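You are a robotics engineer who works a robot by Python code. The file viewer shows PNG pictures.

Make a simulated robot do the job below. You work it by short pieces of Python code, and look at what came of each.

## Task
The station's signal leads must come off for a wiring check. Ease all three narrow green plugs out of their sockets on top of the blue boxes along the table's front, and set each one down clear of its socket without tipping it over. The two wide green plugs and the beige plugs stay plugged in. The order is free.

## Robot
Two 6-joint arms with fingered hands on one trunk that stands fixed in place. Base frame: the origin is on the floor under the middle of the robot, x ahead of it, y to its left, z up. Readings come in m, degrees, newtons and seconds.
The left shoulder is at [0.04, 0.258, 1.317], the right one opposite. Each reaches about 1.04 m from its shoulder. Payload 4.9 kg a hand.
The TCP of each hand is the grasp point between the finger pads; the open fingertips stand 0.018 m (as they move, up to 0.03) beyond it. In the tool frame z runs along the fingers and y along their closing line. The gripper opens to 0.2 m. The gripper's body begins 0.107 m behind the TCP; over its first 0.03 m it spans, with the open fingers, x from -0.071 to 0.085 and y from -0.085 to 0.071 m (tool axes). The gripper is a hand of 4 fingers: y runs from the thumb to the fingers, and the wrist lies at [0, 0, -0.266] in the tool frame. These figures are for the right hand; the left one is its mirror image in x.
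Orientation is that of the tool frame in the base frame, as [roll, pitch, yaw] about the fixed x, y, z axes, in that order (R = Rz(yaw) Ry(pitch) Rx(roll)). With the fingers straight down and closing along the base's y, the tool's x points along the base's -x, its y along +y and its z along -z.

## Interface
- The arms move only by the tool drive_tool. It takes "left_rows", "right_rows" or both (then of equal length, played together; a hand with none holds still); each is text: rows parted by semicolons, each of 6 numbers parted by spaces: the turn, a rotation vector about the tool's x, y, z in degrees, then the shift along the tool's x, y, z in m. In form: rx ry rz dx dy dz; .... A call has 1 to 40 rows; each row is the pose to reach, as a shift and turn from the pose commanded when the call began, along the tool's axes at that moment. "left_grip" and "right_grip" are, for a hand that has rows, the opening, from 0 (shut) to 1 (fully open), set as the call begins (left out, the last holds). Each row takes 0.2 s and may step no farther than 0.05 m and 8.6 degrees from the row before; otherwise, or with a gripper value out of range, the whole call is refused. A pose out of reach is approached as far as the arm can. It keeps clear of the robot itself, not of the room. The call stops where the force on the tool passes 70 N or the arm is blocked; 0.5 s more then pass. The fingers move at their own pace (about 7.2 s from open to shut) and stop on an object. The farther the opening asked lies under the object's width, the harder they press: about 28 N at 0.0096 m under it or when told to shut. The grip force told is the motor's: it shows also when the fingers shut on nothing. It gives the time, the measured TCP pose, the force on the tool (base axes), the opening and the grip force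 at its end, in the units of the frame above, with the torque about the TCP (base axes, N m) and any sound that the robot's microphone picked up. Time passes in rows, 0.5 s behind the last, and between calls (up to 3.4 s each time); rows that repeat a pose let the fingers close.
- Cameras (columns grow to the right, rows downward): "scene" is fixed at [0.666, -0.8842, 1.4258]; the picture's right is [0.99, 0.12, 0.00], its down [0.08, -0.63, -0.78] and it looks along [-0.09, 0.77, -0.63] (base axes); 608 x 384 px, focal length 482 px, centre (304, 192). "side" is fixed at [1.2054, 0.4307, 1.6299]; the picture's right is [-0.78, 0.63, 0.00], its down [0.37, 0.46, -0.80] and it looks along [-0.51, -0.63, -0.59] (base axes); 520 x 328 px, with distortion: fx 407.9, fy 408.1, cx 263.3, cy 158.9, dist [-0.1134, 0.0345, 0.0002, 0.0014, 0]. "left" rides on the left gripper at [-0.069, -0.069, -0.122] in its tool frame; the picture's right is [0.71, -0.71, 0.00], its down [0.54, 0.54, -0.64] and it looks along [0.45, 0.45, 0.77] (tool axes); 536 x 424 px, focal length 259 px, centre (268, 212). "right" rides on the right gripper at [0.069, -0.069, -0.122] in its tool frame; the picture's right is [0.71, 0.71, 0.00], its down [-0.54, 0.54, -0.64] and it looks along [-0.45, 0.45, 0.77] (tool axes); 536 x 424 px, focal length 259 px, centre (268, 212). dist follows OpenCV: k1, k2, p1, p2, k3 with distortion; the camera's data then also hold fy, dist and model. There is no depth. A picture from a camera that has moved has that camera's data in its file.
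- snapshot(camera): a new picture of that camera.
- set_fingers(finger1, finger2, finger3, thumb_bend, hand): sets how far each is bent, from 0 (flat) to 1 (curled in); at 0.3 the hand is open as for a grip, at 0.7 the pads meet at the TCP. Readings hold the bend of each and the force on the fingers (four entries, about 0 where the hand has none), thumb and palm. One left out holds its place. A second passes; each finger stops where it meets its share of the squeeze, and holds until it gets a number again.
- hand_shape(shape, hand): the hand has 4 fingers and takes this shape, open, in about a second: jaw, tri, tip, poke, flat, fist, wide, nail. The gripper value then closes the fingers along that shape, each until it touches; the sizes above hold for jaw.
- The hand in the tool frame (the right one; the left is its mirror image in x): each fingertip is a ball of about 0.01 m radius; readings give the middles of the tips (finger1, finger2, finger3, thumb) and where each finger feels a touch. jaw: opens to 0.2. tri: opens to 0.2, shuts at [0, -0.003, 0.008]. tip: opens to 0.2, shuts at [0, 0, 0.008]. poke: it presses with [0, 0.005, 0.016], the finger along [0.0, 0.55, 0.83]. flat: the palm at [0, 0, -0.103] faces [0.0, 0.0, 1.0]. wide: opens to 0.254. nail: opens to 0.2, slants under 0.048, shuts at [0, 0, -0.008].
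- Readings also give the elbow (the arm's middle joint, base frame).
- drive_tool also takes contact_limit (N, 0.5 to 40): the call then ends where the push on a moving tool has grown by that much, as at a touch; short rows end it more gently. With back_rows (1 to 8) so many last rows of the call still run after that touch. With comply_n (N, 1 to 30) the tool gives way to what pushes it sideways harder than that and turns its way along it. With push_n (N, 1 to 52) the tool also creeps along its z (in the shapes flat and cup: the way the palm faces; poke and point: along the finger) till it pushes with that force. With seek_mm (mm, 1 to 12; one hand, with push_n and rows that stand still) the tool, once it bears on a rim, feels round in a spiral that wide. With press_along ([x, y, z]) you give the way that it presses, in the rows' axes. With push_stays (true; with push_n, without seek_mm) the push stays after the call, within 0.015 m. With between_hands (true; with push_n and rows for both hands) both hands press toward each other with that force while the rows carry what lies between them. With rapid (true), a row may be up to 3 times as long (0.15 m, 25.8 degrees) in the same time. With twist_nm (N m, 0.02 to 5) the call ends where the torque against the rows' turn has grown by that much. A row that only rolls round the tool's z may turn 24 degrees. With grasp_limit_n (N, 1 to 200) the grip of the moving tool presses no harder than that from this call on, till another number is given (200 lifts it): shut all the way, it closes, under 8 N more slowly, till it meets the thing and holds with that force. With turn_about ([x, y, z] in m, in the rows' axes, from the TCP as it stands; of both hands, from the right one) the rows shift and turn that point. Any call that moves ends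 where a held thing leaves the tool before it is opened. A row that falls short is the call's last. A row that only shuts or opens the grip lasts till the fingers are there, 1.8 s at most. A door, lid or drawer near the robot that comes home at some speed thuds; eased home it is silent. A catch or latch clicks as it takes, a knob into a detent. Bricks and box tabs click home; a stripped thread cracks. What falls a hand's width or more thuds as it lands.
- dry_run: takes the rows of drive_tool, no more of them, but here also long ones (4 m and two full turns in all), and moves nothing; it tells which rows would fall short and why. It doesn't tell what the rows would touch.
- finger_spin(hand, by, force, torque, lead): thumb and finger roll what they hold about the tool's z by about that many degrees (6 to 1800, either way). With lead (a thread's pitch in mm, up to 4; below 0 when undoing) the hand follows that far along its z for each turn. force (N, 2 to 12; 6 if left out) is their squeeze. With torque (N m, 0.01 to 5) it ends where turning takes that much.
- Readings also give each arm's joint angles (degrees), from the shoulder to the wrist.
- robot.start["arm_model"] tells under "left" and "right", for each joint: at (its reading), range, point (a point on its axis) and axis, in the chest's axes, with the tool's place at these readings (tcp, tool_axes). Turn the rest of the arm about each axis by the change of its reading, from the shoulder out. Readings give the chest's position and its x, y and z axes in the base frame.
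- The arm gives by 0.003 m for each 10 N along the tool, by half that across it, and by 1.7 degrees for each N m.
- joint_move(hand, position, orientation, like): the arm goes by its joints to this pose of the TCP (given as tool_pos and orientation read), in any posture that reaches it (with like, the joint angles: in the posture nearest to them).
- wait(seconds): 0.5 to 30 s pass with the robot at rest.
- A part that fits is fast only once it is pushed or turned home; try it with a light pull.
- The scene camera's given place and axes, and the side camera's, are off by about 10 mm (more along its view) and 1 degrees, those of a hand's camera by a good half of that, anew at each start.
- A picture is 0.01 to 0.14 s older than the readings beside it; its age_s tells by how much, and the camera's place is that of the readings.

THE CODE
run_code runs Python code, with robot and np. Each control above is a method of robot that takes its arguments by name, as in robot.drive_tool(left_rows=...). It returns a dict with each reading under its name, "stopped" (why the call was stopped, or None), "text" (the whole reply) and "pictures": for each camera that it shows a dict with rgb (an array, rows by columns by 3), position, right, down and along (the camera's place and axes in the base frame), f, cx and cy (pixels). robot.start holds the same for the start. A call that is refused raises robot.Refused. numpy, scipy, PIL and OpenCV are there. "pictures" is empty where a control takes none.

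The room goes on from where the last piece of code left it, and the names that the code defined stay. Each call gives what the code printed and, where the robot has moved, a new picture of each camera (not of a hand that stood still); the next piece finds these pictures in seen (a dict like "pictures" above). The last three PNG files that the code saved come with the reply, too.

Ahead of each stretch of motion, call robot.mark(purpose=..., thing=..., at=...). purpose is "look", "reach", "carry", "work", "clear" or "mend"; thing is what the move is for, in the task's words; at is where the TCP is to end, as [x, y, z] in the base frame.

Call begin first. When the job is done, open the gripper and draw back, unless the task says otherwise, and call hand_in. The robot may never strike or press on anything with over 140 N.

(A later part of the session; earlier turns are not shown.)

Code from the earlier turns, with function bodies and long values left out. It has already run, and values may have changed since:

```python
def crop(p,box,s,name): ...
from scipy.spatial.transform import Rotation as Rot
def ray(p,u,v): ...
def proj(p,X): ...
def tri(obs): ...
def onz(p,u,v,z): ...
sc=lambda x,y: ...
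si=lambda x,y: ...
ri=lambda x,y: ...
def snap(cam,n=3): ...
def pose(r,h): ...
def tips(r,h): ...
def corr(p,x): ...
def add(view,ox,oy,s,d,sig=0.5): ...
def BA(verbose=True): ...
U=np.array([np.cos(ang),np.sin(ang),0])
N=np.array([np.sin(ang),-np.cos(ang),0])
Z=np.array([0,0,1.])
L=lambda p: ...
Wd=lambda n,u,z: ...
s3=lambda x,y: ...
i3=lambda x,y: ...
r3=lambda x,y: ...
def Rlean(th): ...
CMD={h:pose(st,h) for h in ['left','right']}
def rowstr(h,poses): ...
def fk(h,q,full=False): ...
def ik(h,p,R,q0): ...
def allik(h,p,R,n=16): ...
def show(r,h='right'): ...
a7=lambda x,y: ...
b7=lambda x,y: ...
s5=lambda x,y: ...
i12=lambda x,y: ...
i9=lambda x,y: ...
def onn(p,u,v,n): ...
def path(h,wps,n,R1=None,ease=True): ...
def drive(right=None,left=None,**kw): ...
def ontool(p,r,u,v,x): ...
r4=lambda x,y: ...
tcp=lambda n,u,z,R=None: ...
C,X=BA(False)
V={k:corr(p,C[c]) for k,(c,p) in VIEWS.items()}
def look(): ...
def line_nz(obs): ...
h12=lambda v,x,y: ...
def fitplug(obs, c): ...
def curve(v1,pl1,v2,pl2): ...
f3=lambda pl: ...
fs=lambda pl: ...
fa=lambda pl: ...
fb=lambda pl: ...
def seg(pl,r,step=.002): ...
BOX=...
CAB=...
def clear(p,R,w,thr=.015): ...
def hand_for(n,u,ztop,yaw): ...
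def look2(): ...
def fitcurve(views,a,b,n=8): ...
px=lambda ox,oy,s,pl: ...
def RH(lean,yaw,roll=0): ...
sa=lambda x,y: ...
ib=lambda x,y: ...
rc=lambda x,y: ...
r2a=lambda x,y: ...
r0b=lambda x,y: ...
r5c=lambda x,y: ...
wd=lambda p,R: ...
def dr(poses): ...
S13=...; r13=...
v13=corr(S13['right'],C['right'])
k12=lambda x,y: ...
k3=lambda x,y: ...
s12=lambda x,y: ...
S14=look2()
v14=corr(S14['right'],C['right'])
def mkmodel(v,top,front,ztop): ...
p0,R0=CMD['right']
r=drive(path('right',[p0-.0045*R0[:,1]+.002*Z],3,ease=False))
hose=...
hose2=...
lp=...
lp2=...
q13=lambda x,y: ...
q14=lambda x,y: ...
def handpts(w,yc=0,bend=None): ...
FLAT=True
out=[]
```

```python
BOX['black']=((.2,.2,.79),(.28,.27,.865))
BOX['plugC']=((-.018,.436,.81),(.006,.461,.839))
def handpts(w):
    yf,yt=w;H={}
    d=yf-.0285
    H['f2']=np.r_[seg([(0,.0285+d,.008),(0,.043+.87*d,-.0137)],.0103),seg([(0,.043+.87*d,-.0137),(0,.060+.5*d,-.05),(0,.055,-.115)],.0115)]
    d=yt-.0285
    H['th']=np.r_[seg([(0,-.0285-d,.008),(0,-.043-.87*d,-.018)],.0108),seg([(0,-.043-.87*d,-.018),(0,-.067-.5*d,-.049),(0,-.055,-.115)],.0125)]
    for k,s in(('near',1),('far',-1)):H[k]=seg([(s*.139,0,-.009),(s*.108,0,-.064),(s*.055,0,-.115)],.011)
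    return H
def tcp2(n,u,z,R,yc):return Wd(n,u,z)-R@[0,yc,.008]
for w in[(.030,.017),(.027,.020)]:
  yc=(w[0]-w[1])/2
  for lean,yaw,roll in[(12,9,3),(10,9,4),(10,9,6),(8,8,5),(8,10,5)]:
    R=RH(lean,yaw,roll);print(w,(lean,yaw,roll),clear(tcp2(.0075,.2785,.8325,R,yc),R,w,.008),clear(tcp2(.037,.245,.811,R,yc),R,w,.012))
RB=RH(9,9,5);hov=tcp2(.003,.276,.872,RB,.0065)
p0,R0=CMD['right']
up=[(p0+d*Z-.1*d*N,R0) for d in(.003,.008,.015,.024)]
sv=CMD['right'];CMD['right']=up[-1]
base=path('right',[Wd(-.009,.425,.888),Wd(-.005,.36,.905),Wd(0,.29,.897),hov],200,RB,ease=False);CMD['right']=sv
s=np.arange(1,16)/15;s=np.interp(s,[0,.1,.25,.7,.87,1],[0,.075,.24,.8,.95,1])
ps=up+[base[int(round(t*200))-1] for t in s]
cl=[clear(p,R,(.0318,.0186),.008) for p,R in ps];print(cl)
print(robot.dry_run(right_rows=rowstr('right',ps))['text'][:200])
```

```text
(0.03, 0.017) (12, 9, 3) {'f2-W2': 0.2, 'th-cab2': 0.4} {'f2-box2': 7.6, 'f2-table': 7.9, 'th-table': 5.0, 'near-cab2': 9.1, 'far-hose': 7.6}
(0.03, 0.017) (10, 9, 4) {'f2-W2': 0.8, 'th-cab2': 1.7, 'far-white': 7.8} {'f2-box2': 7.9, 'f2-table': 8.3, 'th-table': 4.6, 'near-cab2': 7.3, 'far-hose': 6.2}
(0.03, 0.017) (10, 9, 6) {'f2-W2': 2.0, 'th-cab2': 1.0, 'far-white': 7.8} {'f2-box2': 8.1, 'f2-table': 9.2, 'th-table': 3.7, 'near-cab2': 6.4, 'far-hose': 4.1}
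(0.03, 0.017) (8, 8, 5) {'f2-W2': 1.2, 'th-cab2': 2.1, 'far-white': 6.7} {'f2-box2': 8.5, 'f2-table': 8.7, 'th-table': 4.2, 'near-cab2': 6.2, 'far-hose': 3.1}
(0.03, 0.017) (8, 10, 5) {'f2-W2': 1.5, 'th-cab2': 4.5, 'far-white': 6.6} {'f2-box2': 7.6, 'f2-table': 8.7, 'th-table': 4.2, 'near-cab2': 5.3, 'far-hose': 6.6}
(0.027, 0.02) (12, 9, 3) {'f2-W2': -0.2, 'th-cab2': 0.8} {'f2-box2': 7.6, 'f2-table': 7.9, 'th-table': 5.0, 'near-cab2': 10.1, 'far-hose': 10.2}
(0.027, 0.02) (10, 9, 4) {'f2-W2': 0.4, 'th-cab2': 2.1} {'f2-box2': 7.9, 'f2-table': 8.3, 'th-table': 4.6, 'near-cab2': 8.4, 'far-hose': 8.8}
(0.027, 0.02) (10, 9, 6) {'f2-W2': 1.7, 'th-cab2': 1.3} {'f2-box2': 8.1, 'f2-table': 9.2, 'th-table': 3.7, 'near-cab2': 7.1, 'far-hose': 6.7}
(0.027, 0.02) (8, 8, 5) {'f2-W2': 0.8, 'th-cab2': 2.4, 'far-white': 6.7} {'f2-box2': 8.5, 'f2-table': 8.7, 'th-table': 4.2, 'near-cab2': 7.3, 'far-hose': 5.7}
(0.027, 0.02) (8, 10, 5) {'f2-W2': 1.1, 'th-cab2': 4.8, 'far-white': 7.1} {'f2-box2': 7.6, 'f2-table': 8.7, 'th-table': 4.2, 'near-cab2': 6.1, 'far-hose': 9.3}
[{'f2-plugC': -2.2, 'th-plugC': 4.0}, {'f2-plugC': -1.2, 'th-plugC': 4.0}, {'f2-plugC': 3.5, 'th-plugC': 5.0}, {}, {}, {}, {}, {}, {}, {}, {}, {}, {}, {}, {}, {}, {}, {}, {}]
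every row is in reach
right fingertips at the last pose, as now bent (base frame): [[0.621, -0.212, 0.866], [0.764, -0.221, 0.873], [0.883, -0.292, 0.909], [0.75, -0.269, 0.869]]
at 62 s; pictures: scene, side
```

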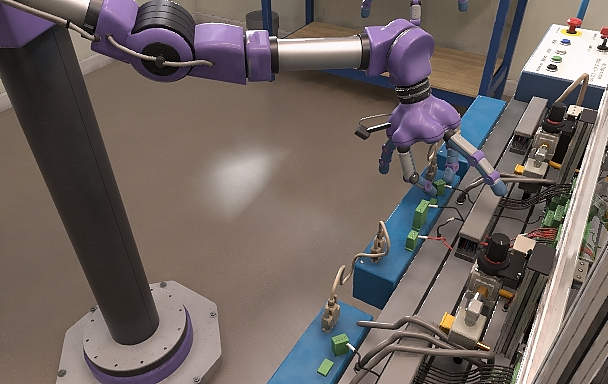

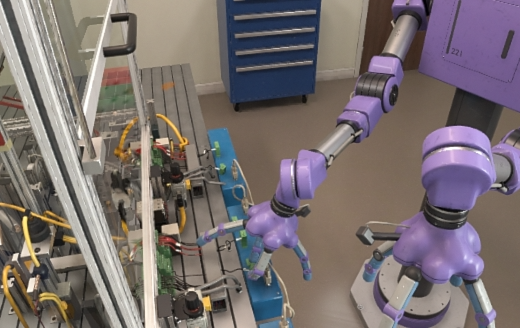

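```python
RB=RH(9,10,5);hov=tcp2(.004,.277,.872,RB,.0035)
up=[(p0+d*Z+.0005*U,R0) for d in(.003,.008,.015,.024)]
sv=CMD['right'];CMD['right']=up[-1]
base=path('right',[Wd(-.007,.427,.888),Wd(-.004,.36,.905),Wd(.001,.293,.897),hov],200,RB,ease=False);CMD['right']=sv
ps=up+[base[int(round(t*200))-1] for t in s]
robot.mark(purpose='reach',thing='narrow green plug with the red lead',at=hov.tolist())
r=drive(ps);r20=r;print(r['right_fingertips'])
S20={c:snap(c,3) for c in ['right','scene','side']}
crop(S20['right'],(0,0,536,424),3,'a.png')
crop(S20['right'],(225,110,315,205),12,'b.png')
crop(S20['scene'],(360,170,470,270),11,'c.png')
```

```text
t 66.0 stop None L [0.0023 0.2731 0.8783] rot [-6.7  3.2 -9. ] F(n,u,z) [-0.1 -0.2  0.2] w 0.1263 gf 0.0 [0.1, 0.1, 0.0, 0.0, 0.0, 0.0]
   tips [[-0.0024, 0.3056, 0.8727], [0.0065, 0.2557, 0.8684]] q [42.7, 0.1, 0.0, 62.7, 41.7, -117.3, -34.7] []
[[0.1386, 0.0, -0.0103], [0.0003, 0.0322, 0.0085], [-0.139, 0.0003, -0.0088], [0.0003, -0.0186, 0.0084]]
at 66 s; pictures: scene, right, side, a.png, b.png, c.png
```

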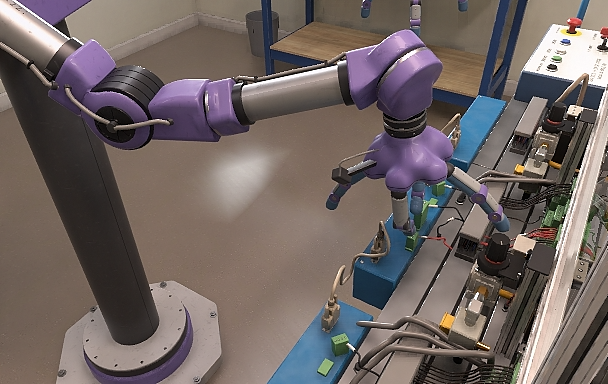

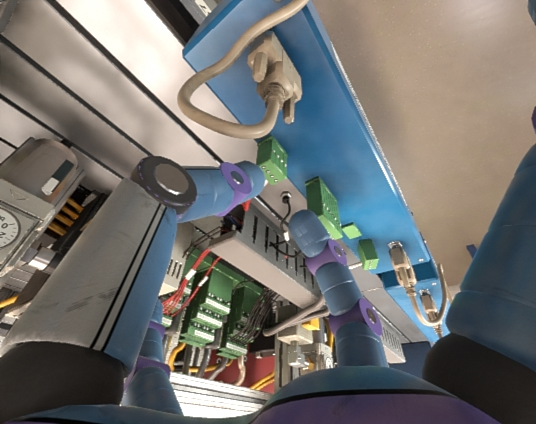

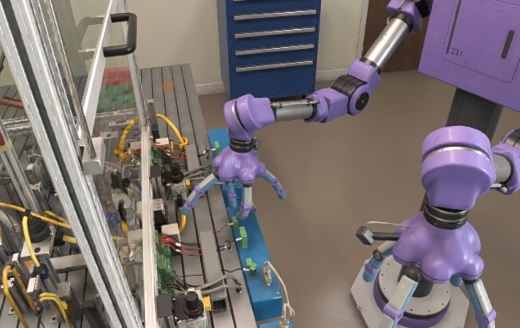

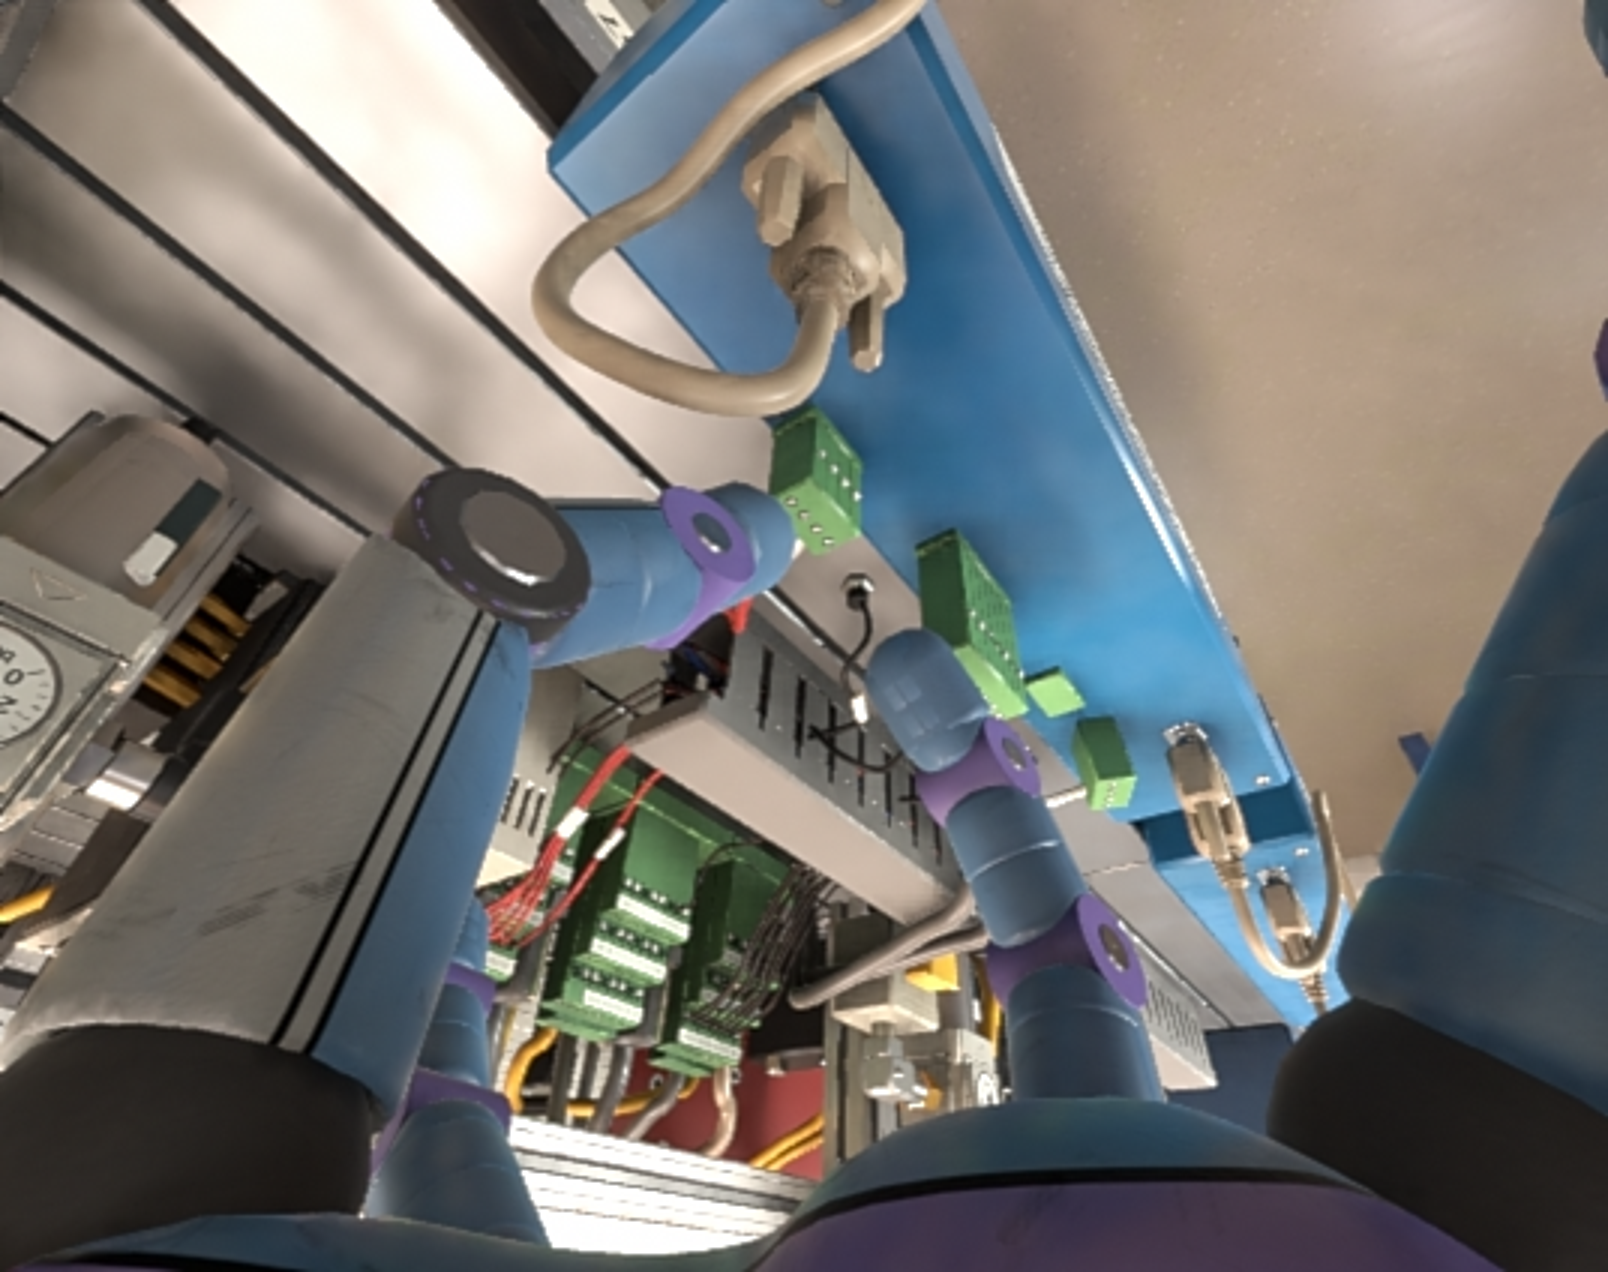

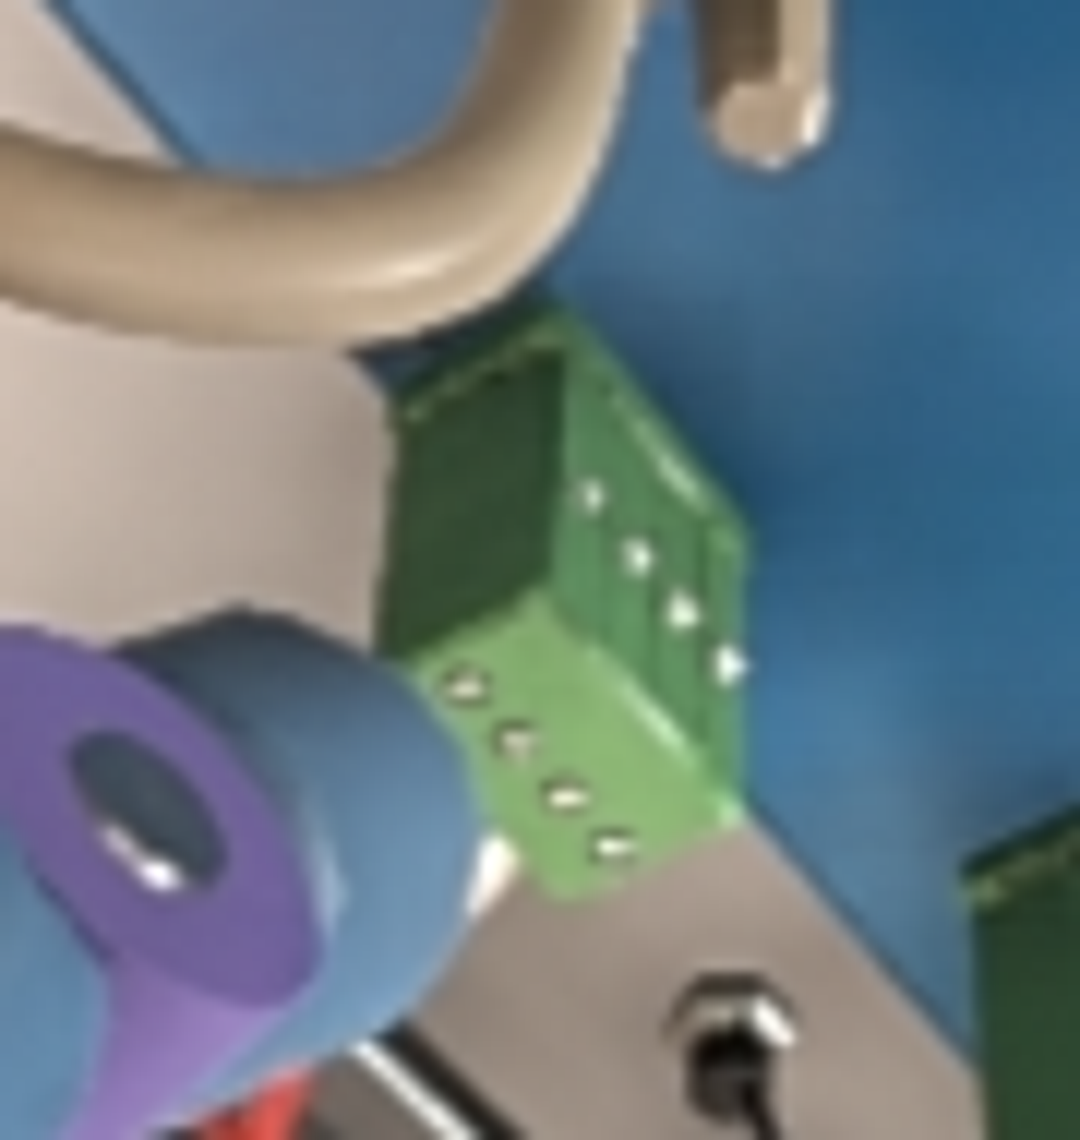

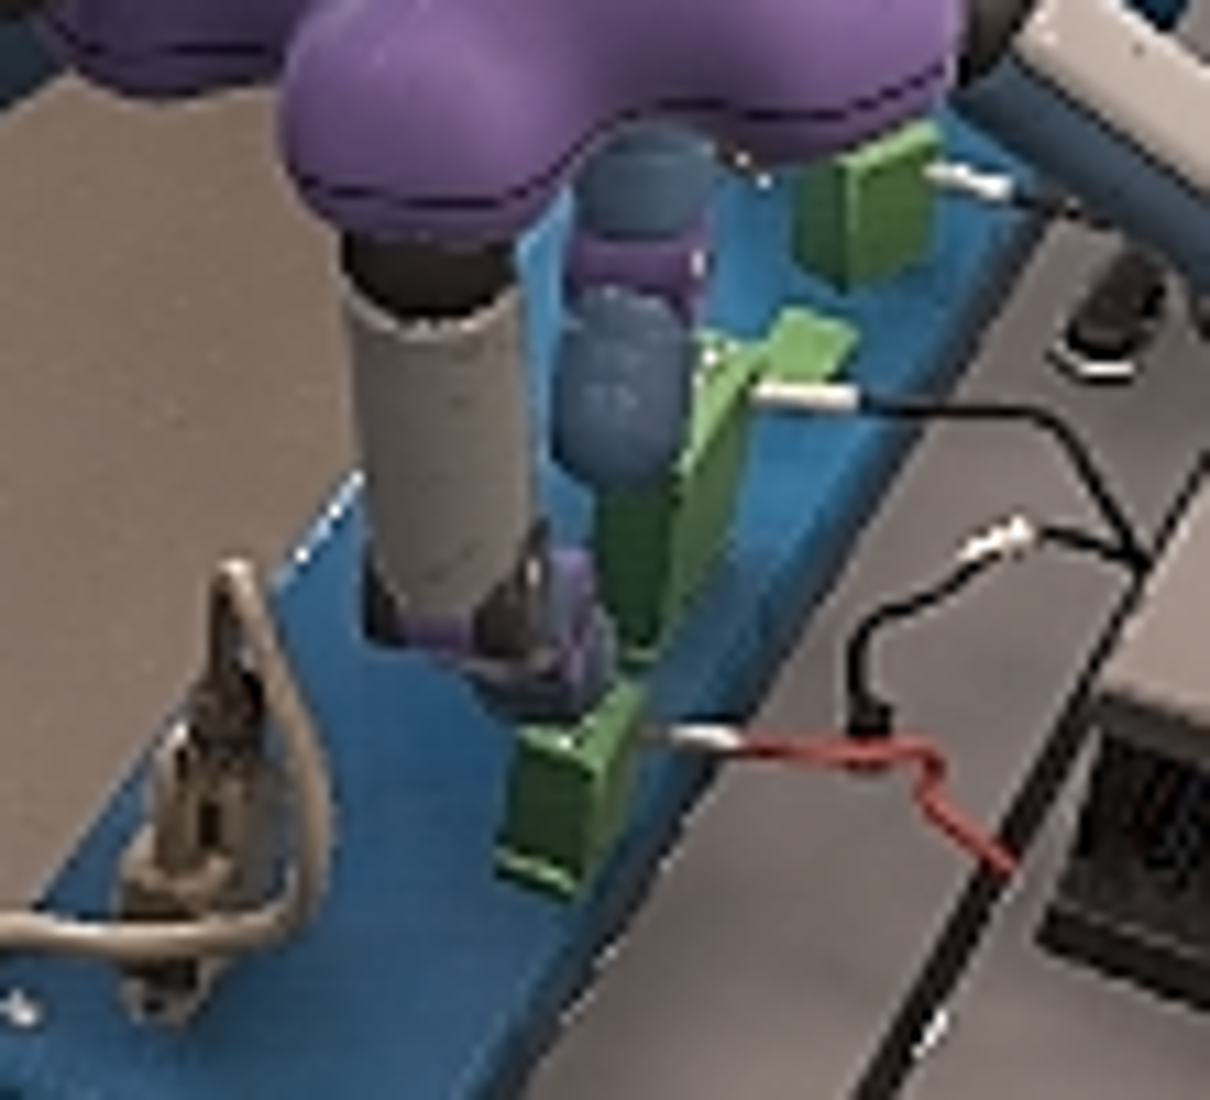

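```python
v20=corr(S20['right'],C['right']);m12=lambda x,y:(v20,225+x/12,110+y/12)
a=L(tri([m12(466,687),k3(152,116)])[0]);b=L(tri([m12(612,846),k3(248,174)])[0]);print(a,b)
x,e=tri([m12(543,592),k3(135,68),sa(332,375),ib(868,411)]);print(L(x),e)
cB=np.mean([L(onz(*m12(*q),.8395)) for q in[(466,687),(612,846)]],0)-[.002,0,0];print(cB)
print(curve(v20,px(0,0,3,[(815,350),(760,395),(680,385),(600,350),(552,295),(580,245),(660,200)]),V['sc0'],px(365,190,8,[(122,330),(122,300),(128,255),(150,290),(178,360),(190,440),(175,500),(130,522),(60,522)])))
if np.linalg.norm(cB[:2]-[.0075,.2795])<.0025:
    c=(cB[:2]+[.0075,.2795])/2
    tp=tcp2(c[0],c[1]-.0012,.8325,RB,.0047)
    robot.mark(purpose='reach',thing='narrow green plug with the red lead',at=tp.tolist())
    r=robot.set_fingers(finger2=.628,hand='right');print(r['right_fingertips'])
    ps=path('right',[tp+.02*Z-.001*N,tp],10,RB)
    r=drive(ps,contact_limit=3)
    S21=look2();r21=r
```

```text
[0.008  0.2712 0.8408] [0.0081 0.2864 0.8406]
[0.0007 0.269  0.8392] [array([ 0.1, -0.1]), array([ 1.6, -1.6]), array([ 0.2, -0.2]), array([-0.3, -0.3])]
[0.0065 0.2795 0.8395]
[[-0.0321  0.2264  0.8781  0.    ]
 [-0.0293  0.2194  0.8961  0.0001]
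 [-0.0217  0.2128  0.8958  0.    ]
 [-0.0119  0.206   0.8875  0.    ]
 [-0.0198  0.1952  0.8997  0.    ]
 [-0.0061  0.1995  0.8603  0.0001]
 [-0.0144  0.2048  0.8441  0.    ]]
[[0.1386, 0.0, -0.0103], [0.0004, 0.0296, 0.0084], [-0.139, 0.0003, -0.0088], [0.0003, -0.0186, 0.0084]]
t 69.3 stop stopped in row 9 (right hand): the force on the tool changed by as much as was asked; the commanded pose now lies on the row's line, as far along as the tool got L [0.0062 0.2732 0.8483] rot [-6.8  3.2 -9. ] F(n,u,z) [-1.2 -0.3 -0.1] w 0.1263 gf 0.2 [0.1, 0.8, 0.0, 0.1, 0.1, 0.0]
   tips [[0.0018, 0.3032, 0.8426], [0.0104, 0.2559, 0.8384]] q [42.4, 0.2, 0.0, 59.0, 38.7, -111.3, -38.1] ['right_touch: [-, [0.001, 0.0537, 0.0009], -, -]']
scene crop origin 371 197 x12
at 69 s; pictures: scene, right, side, a.png, c.png, b.png
```

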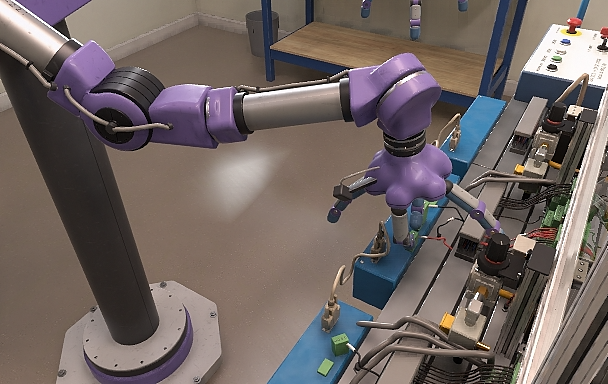

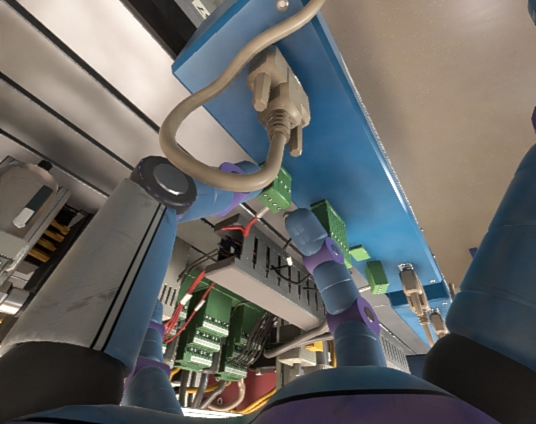

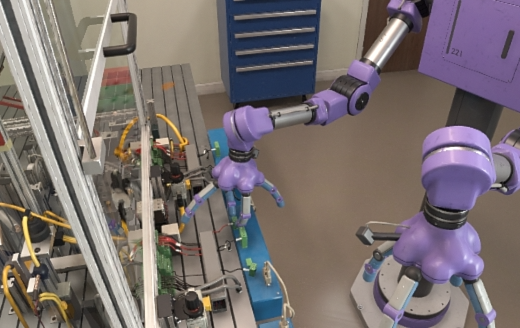

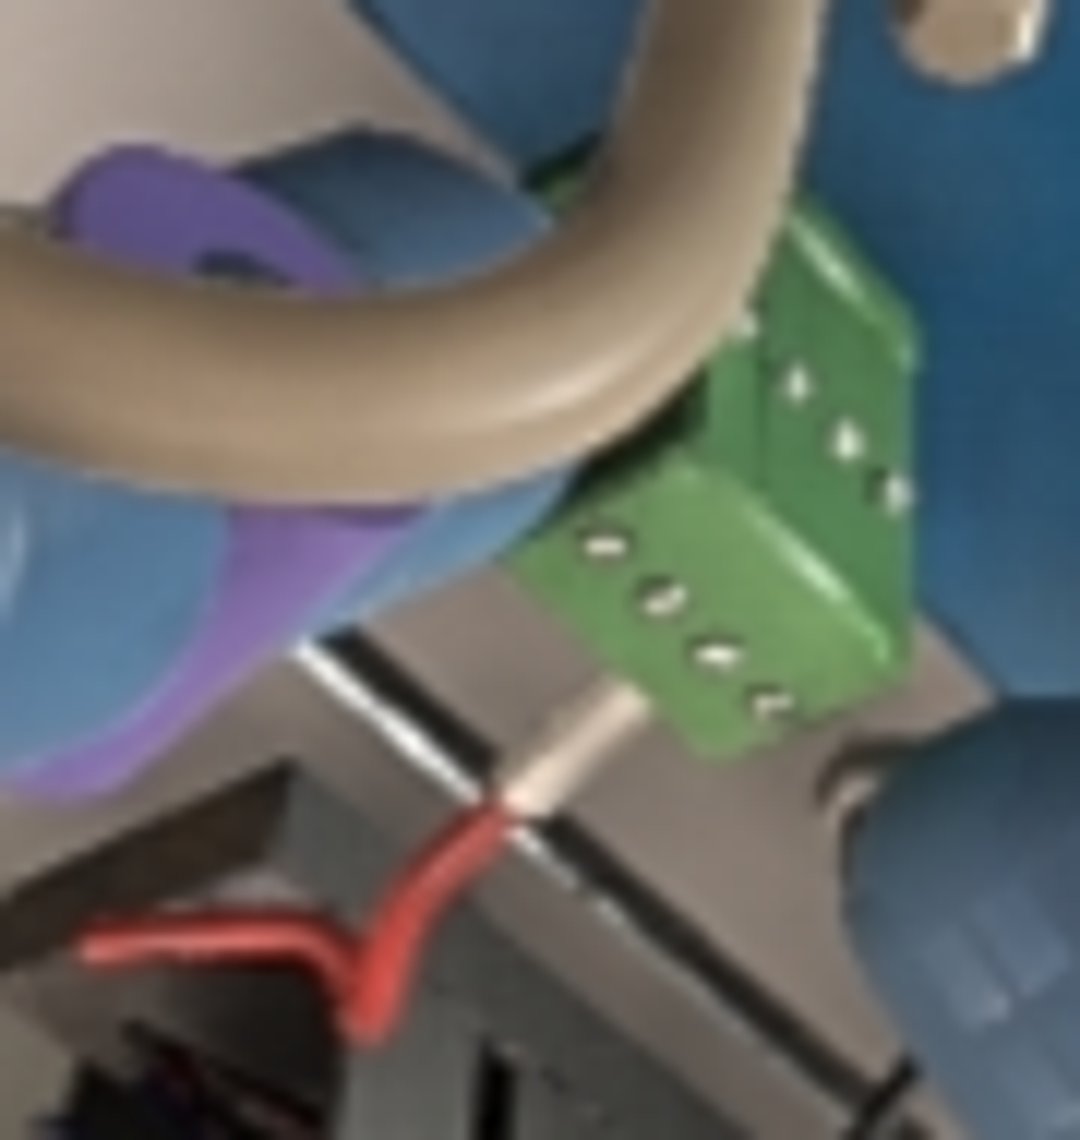

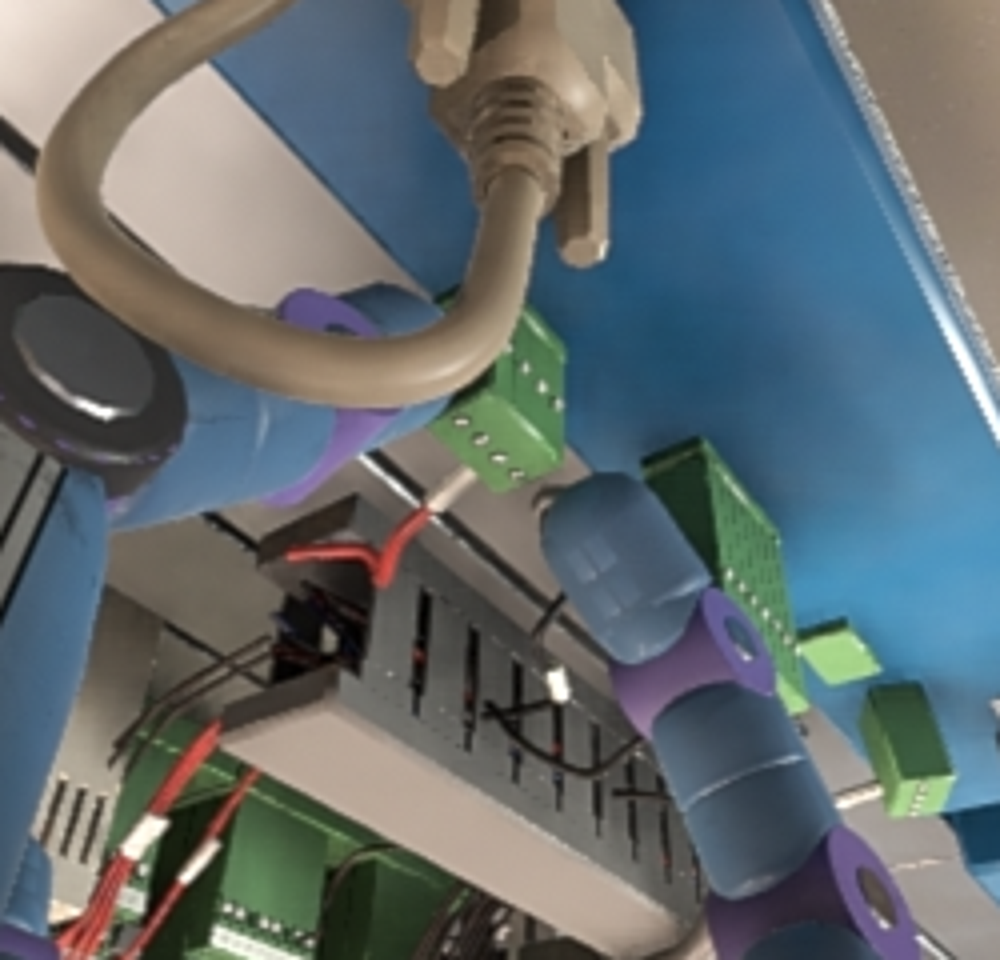

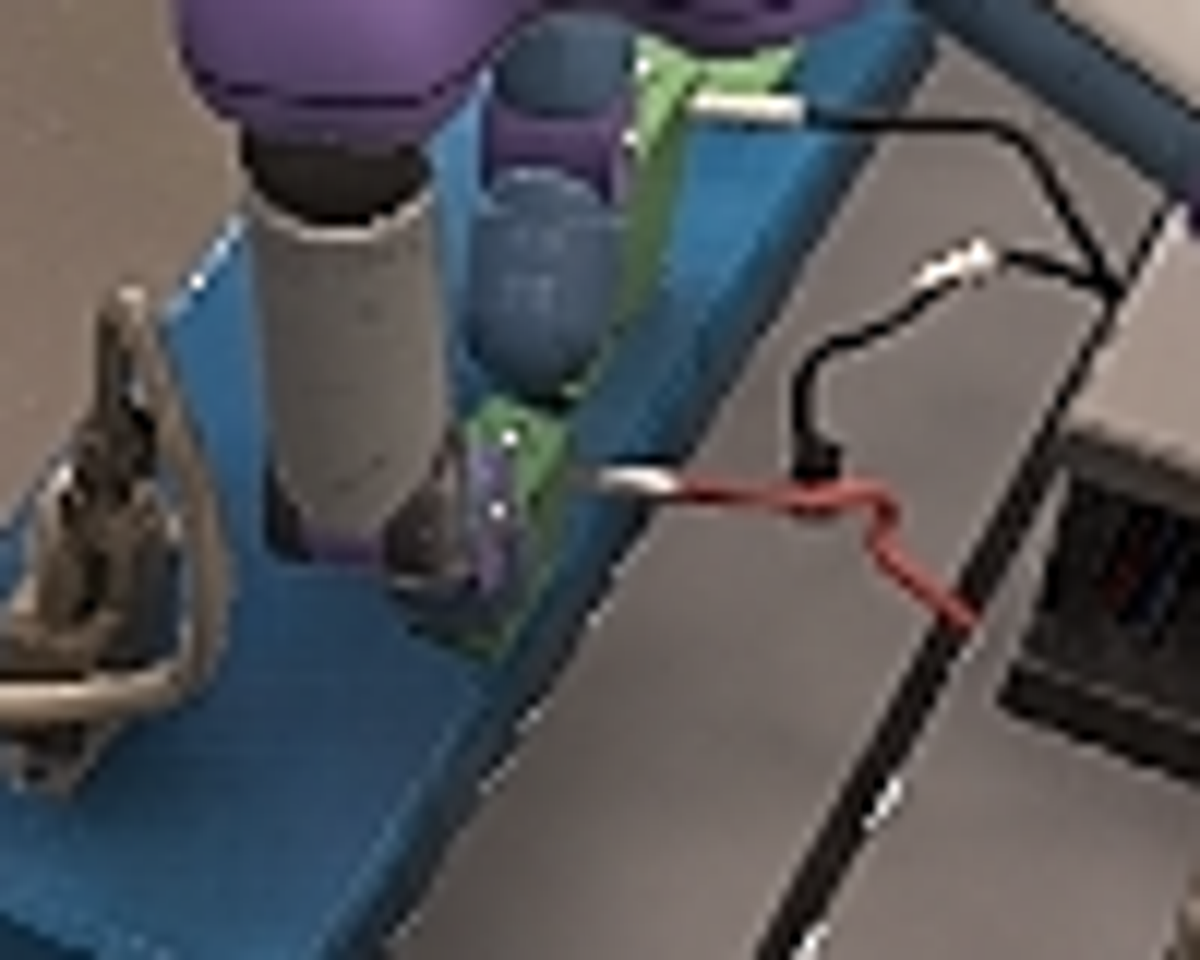

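```python
def totool(r,x):
    t,R=pose(r,'right');return R.T@(x-t)
for k,o in {'f2 dist':[(V['si0'],215+436/12,205+558/12),(V['sc0'],390+692/12,140+194/12)],'f2 tip':[(V['sc0'],390+615/12,140+352/12),(v13,897/3,668/3)]}.items():
    x,e=tri(o);print(k,totool(r13,x),e)
print(r13['right_fingertips'])
for x in[.009,.010,.011]:
    print(x,[ontool(v13,r13,a/3,b/3,x).round(4).tolist() for a,b in[(991,738),(1094,929),(681,508),(463,503)]])
    print('  sc',[ontool(V['sc0'],r13,390+a/12,140+b/12,-x).round(4).tolist() for a,b in[(692,194),(430,450),(284,352)]])
v21=corr(S21['right'],C['right'])
print([ontool(v21,r21,150+740/4,90+638/4,x) for x in(.009,.0105)])
t,R=pose(r21,'right');print('touch',L(t+R@[.001,.0537,.0009]),r21['right_fingertips'])
s=snap('side');crop(s,(205,180,275,255),14,'a.png')
crop(S21['right'],(275,195,375,305),11,'b.png')
```

```text
f2 dist [-0.0094  0.0436 -0.0099] [array([-0.1,  0. ]), array([-0.1, -0. ])]
f2 tip [-0.0009  0.0278  0.0086] [array([ 0.3, -0.6]), array([-0.5, -1.9])]
[[0.1467, -0.0003, -0.0136], [-0.0001, 0.0252, 0.0082], [-0.1458, -0.0007, -0.0134], [-0.0002, -0.0239, 0.0077]]
0.009 [[0.009, 0.0446, -0.0104], [0.009, 0.0661, -0.0457], [0.009, -0.0391, -0.0146], [0.009, -0.0662, -0.0457]]
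  sc [[-0.009, 0.0445, -0.0093], [-0.009, -0.0377, -0.0134], [-0.009, -0.0651, -0.0471]]
0.01 [[0.01, 0.0427, -0.0123], [0.01, 0.0638, -0.047], [0.01, -0.0397, -0.0164], [0.01, -0.0663, -0.047]]
  sc [[-0.01, 0.043, -0.0103], [-0.01, -0.0391, -0.0144], [-0.01, -0.0664, -0.0479]]
0.011 [[0.011, 0.0407, -0.0142], [0.011, 0.0615, -0.0483], [0.011, -0.0402, -0.0183], [0.011, -0.0664, -0.0483]]
  sc [[-0.011, 0.0414, -0.0112], [-0.011, -0.0405, -0.0153], [-0.011, -0.0677, -0.0488]]
[array([ 0.009 ,  0.052 , -0.0079]), array([ 0.0105,  0.0489, -0.0108])]
touch [-0.004   0.3258  0.852 ] [[0.1386, 0.0, -0.0103], [0.0004, 0.0296, 0.0084], [-0.139, 0.0003, -0.0088], [0.0003, -0.0186, 0.0084]]
at 69 s; pictures: a.png, b.png
```

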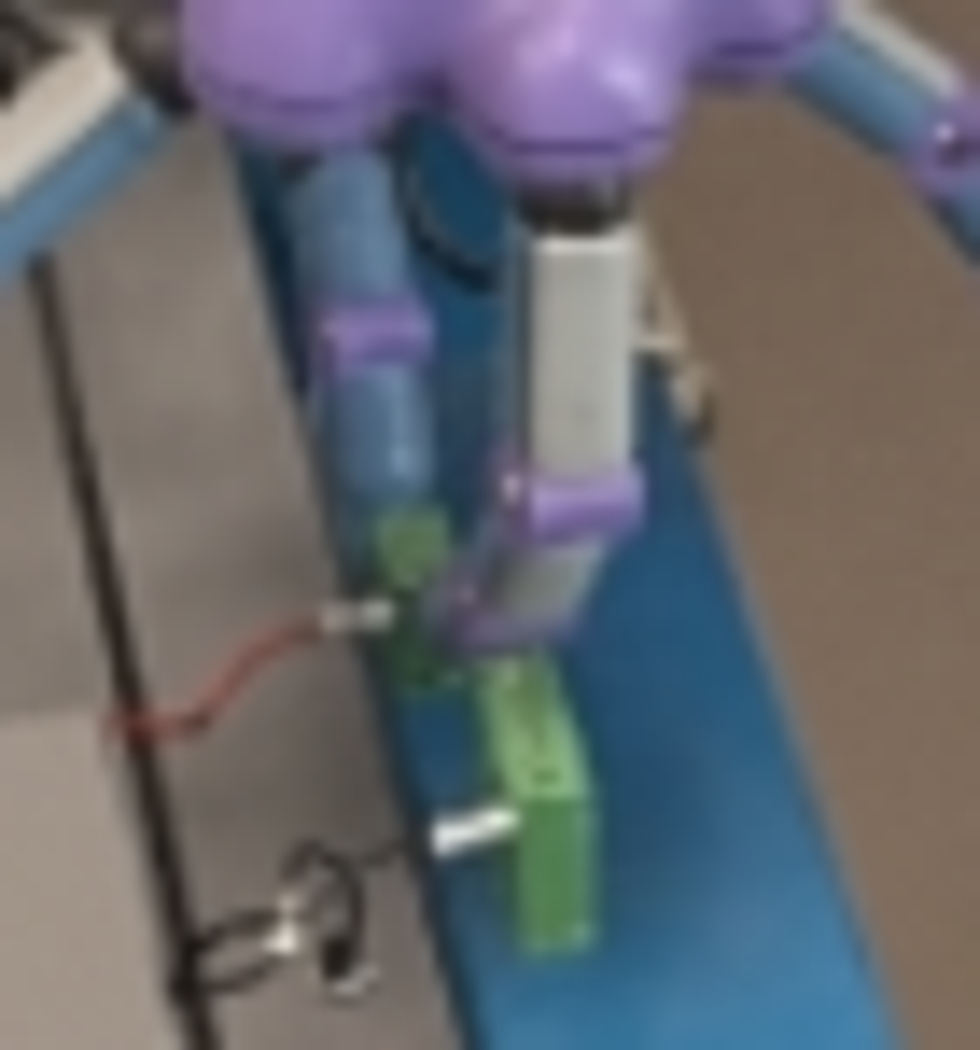

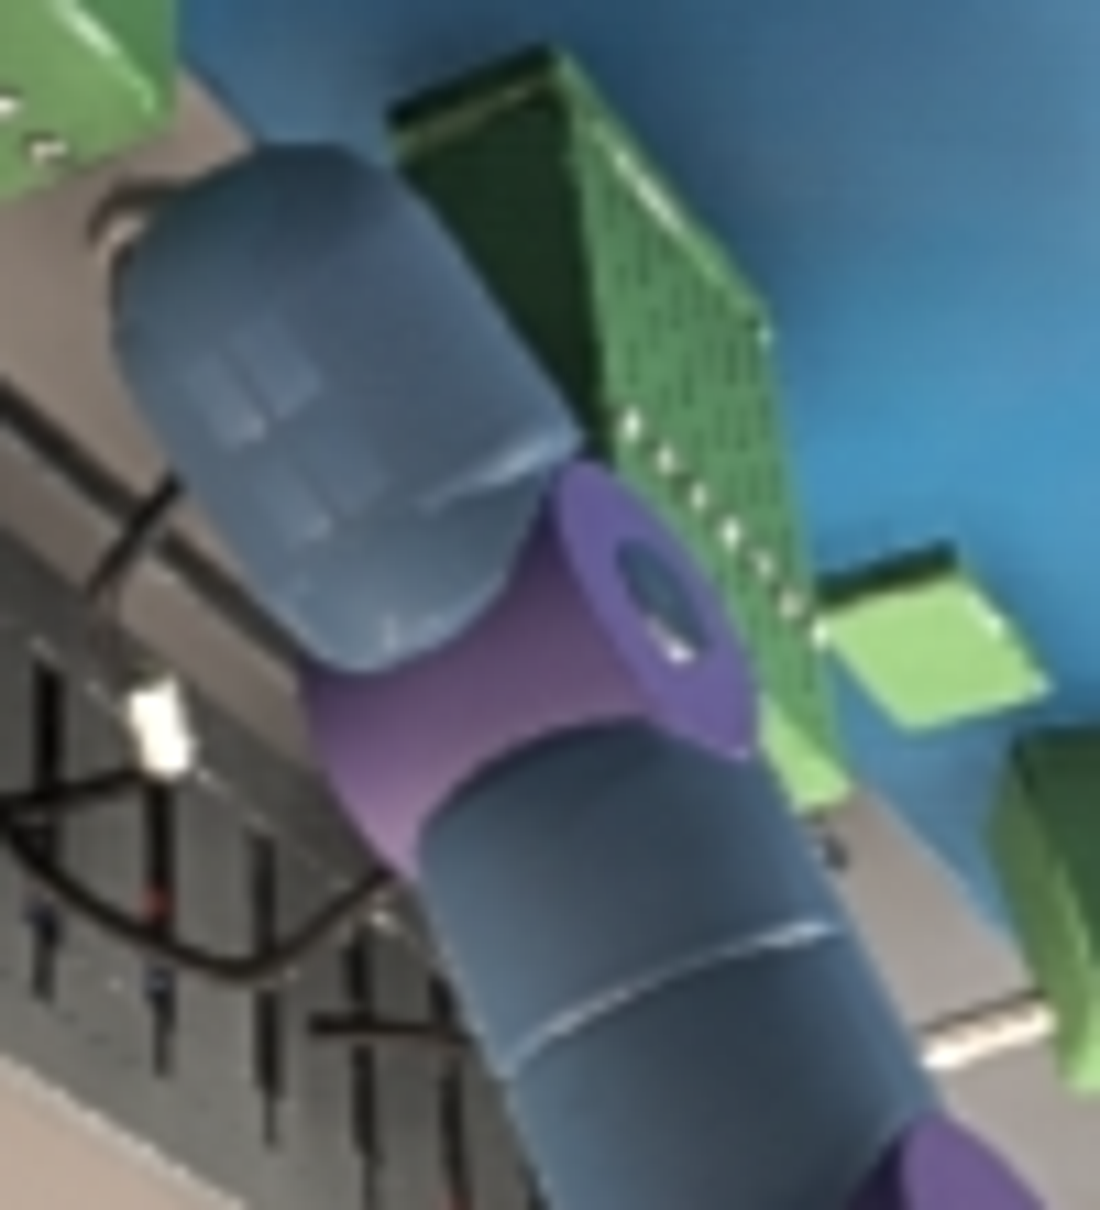

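```python
def handpts(w):
    yf,yt=w;H={}
    d=yf-.0296
    H['f2']=np.r_[seg([(0,yf,.008),(0,.0505+.9*d,-.0088)],.0101),seg([(0,.0505+.9*d,-.0088),(0,.068+.5*d,-.046),(0,.055,-.115)],.0108)]
    d=yt-.024
    H['th']=np.r_[seg([(0,-yt,.008),(0,-.039-.9*d,-.0148)],.0105),seg([(0,-.039-.9*d,-.0148),(0,-.066-.5*d,-.046),(0,-.055,-.115)],.012)]
    for k,s in(('near',1),('far',-1)):H[k]=seg([(s*.139,0,-.009),(s*.108,0,-.064),(s*.055,0,-.115)],.011,.004)
    return H
BOX0,CAB0=dict(BOX),dict(CAB)
BOX={k:BOX0[k] for k in['W2','box1','box2','duct2','beige2','reg1','white','black','table']};CAB={k:CAB0[k] for k in['cab1','cab2','hose']}
print('now',clear(t,R,(.0296,.0186),.008))
def graspB(lean,yaw,roll,flip,dn,depth=.004,yc=.005):
    R=RH(lean,yaw,roll);a=R[:,1];al=np.array([a@N,a@U,a[2]])
    half=.0222/al[1];mid=np.array([.0068+dn,.2793-.0012,.8398-depth-.02/al[1]*abs(al[2])])
    edge=abs(dn)+.02*abs(al[0]/al[1])
    if flip:R=R@np.diag([-1,-1,1])
    return tcp2(*mid,R,yc),R,(half+yc,half-yc),edge
out=[]
for flip in[0,1]:
 for lean in[-4,0,5,10,16,24]:
  for yaw in[-12,-6,0,6,12,20,30]:
   for roll in[0,6,12,18]:
    for dn in[-.002,0,.002,.004]:
        p,R_,w,edge=graspB(lean,yaw,roll,flip,dn)
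        if edge>.0047 and not(yaw>=20 and dn==0):continue
        g=clear(p,R_,w,.02);hard=min(v for k,v in g.items() if 'cab' not in k);soft=min([v for k,v in g.items() if 'cab' in k]+[20])
        if hard>.5:out.append((min(hard,soft),flip,lean,yaw,roll,dn,round(edge,4),{k:v for k,v in g.items() if v<4}))
for fl in[0,1]:
  for corner in[0,1]:
    print('flip',fl,'corner',corner)
    for o in sorted([o for o in out if o[1]==fl and (o[3]>=20)==corner],key=lambda a:-a[0])[:8]:print(o)
```

```text
now {'f2-W2': -1.6, 'th-cab2': 5.0}
flip 0 corner 0
(0.6, 0, -4, 0, 12, 0.004, np.float64(0.004), {'f2-W2': 0.6})
(0.6, 0, -4, 0, 18, 0, np.float64(0.0), {'f2-W2': 1.5, 'th-box2': 0.6, 'th-cab2': 1.9})
(0.6, 0, -4, 0, 18, 0.002, np.float64(0.002), {'f2-W2': 2.2, 'th-box2': 0.6, 'th-cab2': 3.8})
(0.6, 0, -4, 0, 18, 0.004, np.float64(0.004), {'f2-W2': 3.0, 'th-box2': 0.6})
(0.6, 0, 0, 0, 18, 0.004, np.float64(0.004), {'f2-W2': 2.5, 'th-box2': 0.6, 'th-cab2': 1.7})
(0.1, 0, -4, 0, 18, -0.002, np.float64(0.002), {'f2-W2': 1.2, 'th-box2': 0.6, 'th-cab2': 0.1})
(-0.2, 0, 0, 0, 18, 0.002, np.float64(0.002), {'f2-W2': 1.8, 'th-box2': 0.6, 'th-cab2': -0.2})
(-2.0, 0, 0, 0, 18, 0, np.float64(0.0), {'f2-W2': 1.3, 'th-box2': 0.6, 'th-cab2': -2.0})
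flip 0 corner 1
(6.6, 0, 24, 30, 6, 0, np.float64(0.0115), {})
(6.2, 0, 24, 30, 0, 0, np.float64(0.0115), {})
(4.7, 0, 16, 30, 12, 0, np.float64(0.0115), {})
(4.7, 0, 24, 30, 12, 0, np.float64(0.0115), {})
(4.5, 0, 16, 30, 6, 0, np.float64(0.0115), {})
(4.2, 0, 10, 30, 12, 0, np.float64(0.0115), {})
(4.1, 0, 16, 30, 0, 0, np.float64(0.0115), {})
(3.0, 0, 5, 30, 12, 0, np.float64(0.0115), {'f2-W2': 3.0})
flip 1 corner 0
(5.5, 1, 5, 12, 12, 0, np.float64(0.0043), {})
(5.3, 1, 0, 12, 12, 0, np.float64(0.0043), {})
(5.0, 1, -4, 6, 12, -0.002, np.float64(0.0041), {})
(5.0, 1, -4, 12, 12, 0, np.float64(0.0043), {})
(4.9, 1, 0, 6, 12, -0.002, np.float64(0.0041), {})
(4.5, 1, -4, 0, 12, 0.002, np.float64(0.002), {})
(4.4, 1, 10, 12, 12, 0, np.float64(0.0043), {})
(4.1, 1, 0, 6, 12, 0, np.float64(0.0021), {})
flip 1 corner 1
(10.1, 1, 24, 30, 6, 0, np.float64(0.0115), {})
(9.2, 1, 24, 30, 0, 0, np.float64(0.0115), {})
(8.4, 1, 16, 30, 6, 0, np.float64(0.0115), {})
(6.8, 1, 10, 30, 6, 0, np.float64(0.0115), {})
(6.8, 1, 16, 30, 0, 0, np.float64(0.0115), {})
(5.5, 1, 5, 30, 6, 0, np.float64(0.0115), {})
(5.2, 1, -4, 20, 12, 0, np.float64(0.0073), {})
(5.2, 1, 0, 20, 12, 0, np.float64(0.0073), {})
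at 69 s; pictures: none, as the robot has not moved
```

```python
BOX,CAB=dict(BOX0),dict(CAB0)
for lean,yaw,roll in[(9,10,5),(9,10,8),(7,8,6),(7,8,8),(7,10,7)]:
    p,R_,w,edge=graspB(lean,yaw,roll,1,0,.005,.0055);w=(.0296,.0186)
    print((lean,yaw,roll),clear(p,R_,w,.008),clear(tcp2(.037,.245,.811,R_,.0055),R_,w,.012))
pB,RF,w,edge=graspB(8,10,7,1,0,.005,.0055);w=(.0296,.0186)
p0,R0=CMD['right'];hov=pB+.022*Z-.001*N
base=path('right',[p0+.03*Z,Wd(-.008,.29,.925),Wd(-.026,.318,.95),Wd(-.008,.30,.925),hov+.025*Z,hov],400,R0,ease=False)
Rn=RF@np.diag([-1,-1,1]);rv=Rot.from_matrix(R0.T@Rn).as_rotvec()
n=38;i=np.arange(1,n+1)
sp=np.interp(i,[0,2,7,12,26,31,36,38],[0,.06,.33,.43,.60,.71,.96,1])
sr=np.interp(i,[0,6,9,29,32,38],[0,0,.06,.94,1,1])
q=np.array(r21['right_joint angles'])
for sg in[1,-1]:
    print(sg,ik('right',p0,R0@Rot.from_euler('z',sg*20,degrees=True).as_matrix(),q)[0].round())
    if ik('right',p0,R0@Rot.from_euler('z',sg*20,degrees=True).as_matrix(),q)[0][6]>q[6]:SG=sg
ps=[(base[int(round(a*400))-1][0],R0@Rot.from_rotvec(rv*b).as_matrix()@Rot.from_euler('z',SG*180*b,degrees=True).as_matrix()) for a,b in zip(sp,sr)]
for (a,A),b in zip(ps,sr):print(L(a),round(b*180),clear(a,A,w,.012))
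print(robot.dry_run(right_rows=rowstr('right',ps+[(pB,RF),(tcp2(.037,.245,.811,RF,.0055),RF)]))['text'][:300])
```

```text
(9, 10, 5) {'f2-cab2': 6.0, 'th-W2': 0.4} {'f2-table': 4.8, 'th-box2': 7.3, 'th-table': 8.6, 'near-white': 10.5, 'far-cab2': 10.2}
(9, 10, 8) {'f2-box2': 7.5, 'f2-cab2': 4.6, 'th-W2': 2.1} {'f2-table': 3.5, 'th-box2': 7.7, 'th-table': 9.9, 'far-cab2': 8.1}
(7, 8, 6) {'f2-cab2': 5.2, 'th-W2': 0.7, 'near-white': 7.9} {'f2-table': 4.4, 'th-box2': 8.3, 'th-table': 9.0, 'far-cab2': 10.1}
(7, 8, 8) {'f2-box2': 7.5, 'f2-cab2': 4.2, 'th-W2': 1.8, 'near-white': 7.7} {'f2-table': 3.5, 'th-box2': 8.5, 'th-table': 9.9, 'near-hose': 10.8, 'far-cab2': 8.6}
(7, 10, 7) {'f2-cab2': 6.8, 'th-W2': 1.5} {'f2-table': 4.0, 'th-box2': 7.6, 'th-table': 9.4, 'near-white': 11.1, 'far-cab2': 8.0}
1 [  42.    0.    0.   59.   39. -111.  -18.]
-1 [  42.    0.    0.   59.   39. -111.  -58.]
[0.0064 0.2731 0.8552] 0 {'f2-W2': 3.5, 'th-cab2': 7.3, 'far-white': 11.6}
[0.0065 0.273  0.8622] 0 {'f2-W2': 8.5, 'th-cab2': 9.5}
[0.0064 0.2731 0.8745] 0 {}
[0.0055 0.2738 0.8858] 0 {}
[0.0036 0.2758 0.8971] 0 {}
[0.0004 0.2793 0.9077] 0 {}
[-0.0045  0.2854  0.9188] 4 {}
[-0.0068  0.2884  0.9229] 7 {}
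[-0.0093  0.2918  0.9271] 11 {}
[-0.012   0.2955  0.9313] 19 {}
[-0.0148  0.2994  0.9354] 27 {}
[-0.0175  0.3034  0.9392] 35 {}
[-0.0192  0.3058  0.9414] 42 {'far-reg1': 10.2}
[-0.0207  0.3081  0.9434] 50 {}
[-0.0221  0.3103  0.9452] 58 {}
[-0.0231  0.3119  0.9465] 66 {}
[-0.0242  0.3137  0.9479] 74 {}
[-0.0251  0.3152  0.949 ] 82 {}
[-0.0257  0.3165  0.9497] 90 {}
[-0.026   0.3174  0.9501] 98 {}
[-0.0261  0.3179  0.9501] 106 {}
[-0.0257  0.318   0.9497] 114 {}
[-0.0253  0.3178  0.949 ] 122 {}
[-0.0244  0.3172  0.9479] 130 {}
[-0.0233  0.3163  0.9465] 138 {}
[-0.0219  0.3151  0.9448] 145 {}
[-0.0191  0.3123  0.941 ] 153 {}
[-0.0159  0.309   0.9367] 161 {}
[-0.013   0.3058  0.9326] 169 {}
[-0.0098  0.3021  0.9278] 173 {}
[-0.0069  0.2986  0.9231] 176 {}
[-0.0018  0.2919  0.9132] 180 {}
[0.0015 0.2868 0.9037] 180 {}
[0.0034 0.2835 0.8939] 180 {}
[0.0041 0.2819 0.8835] 180 {}
[0.0042 0.2819 0.8722] 180 {}
[0.0041 0.2821 0.8675] 180 {'f2-cab2': 11.4}
[0.0039 0.2823 0.8628] 180 {'f2-cab2': 10.1}
right hand would fall short: row 32, 33, 34, 35, 36, 37, 38, 39, 40 (row 32: joint 6 at its end (1 is at the shoulder); short by 0.003 m and 37.0 degrees; another posture of the arm reaches the last pose)
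right fingertips at the last pose, as now bent (base frame): [[0.905, -0.323, 0.849], [0.768, -
at 69 s; pictures: scene, side
```

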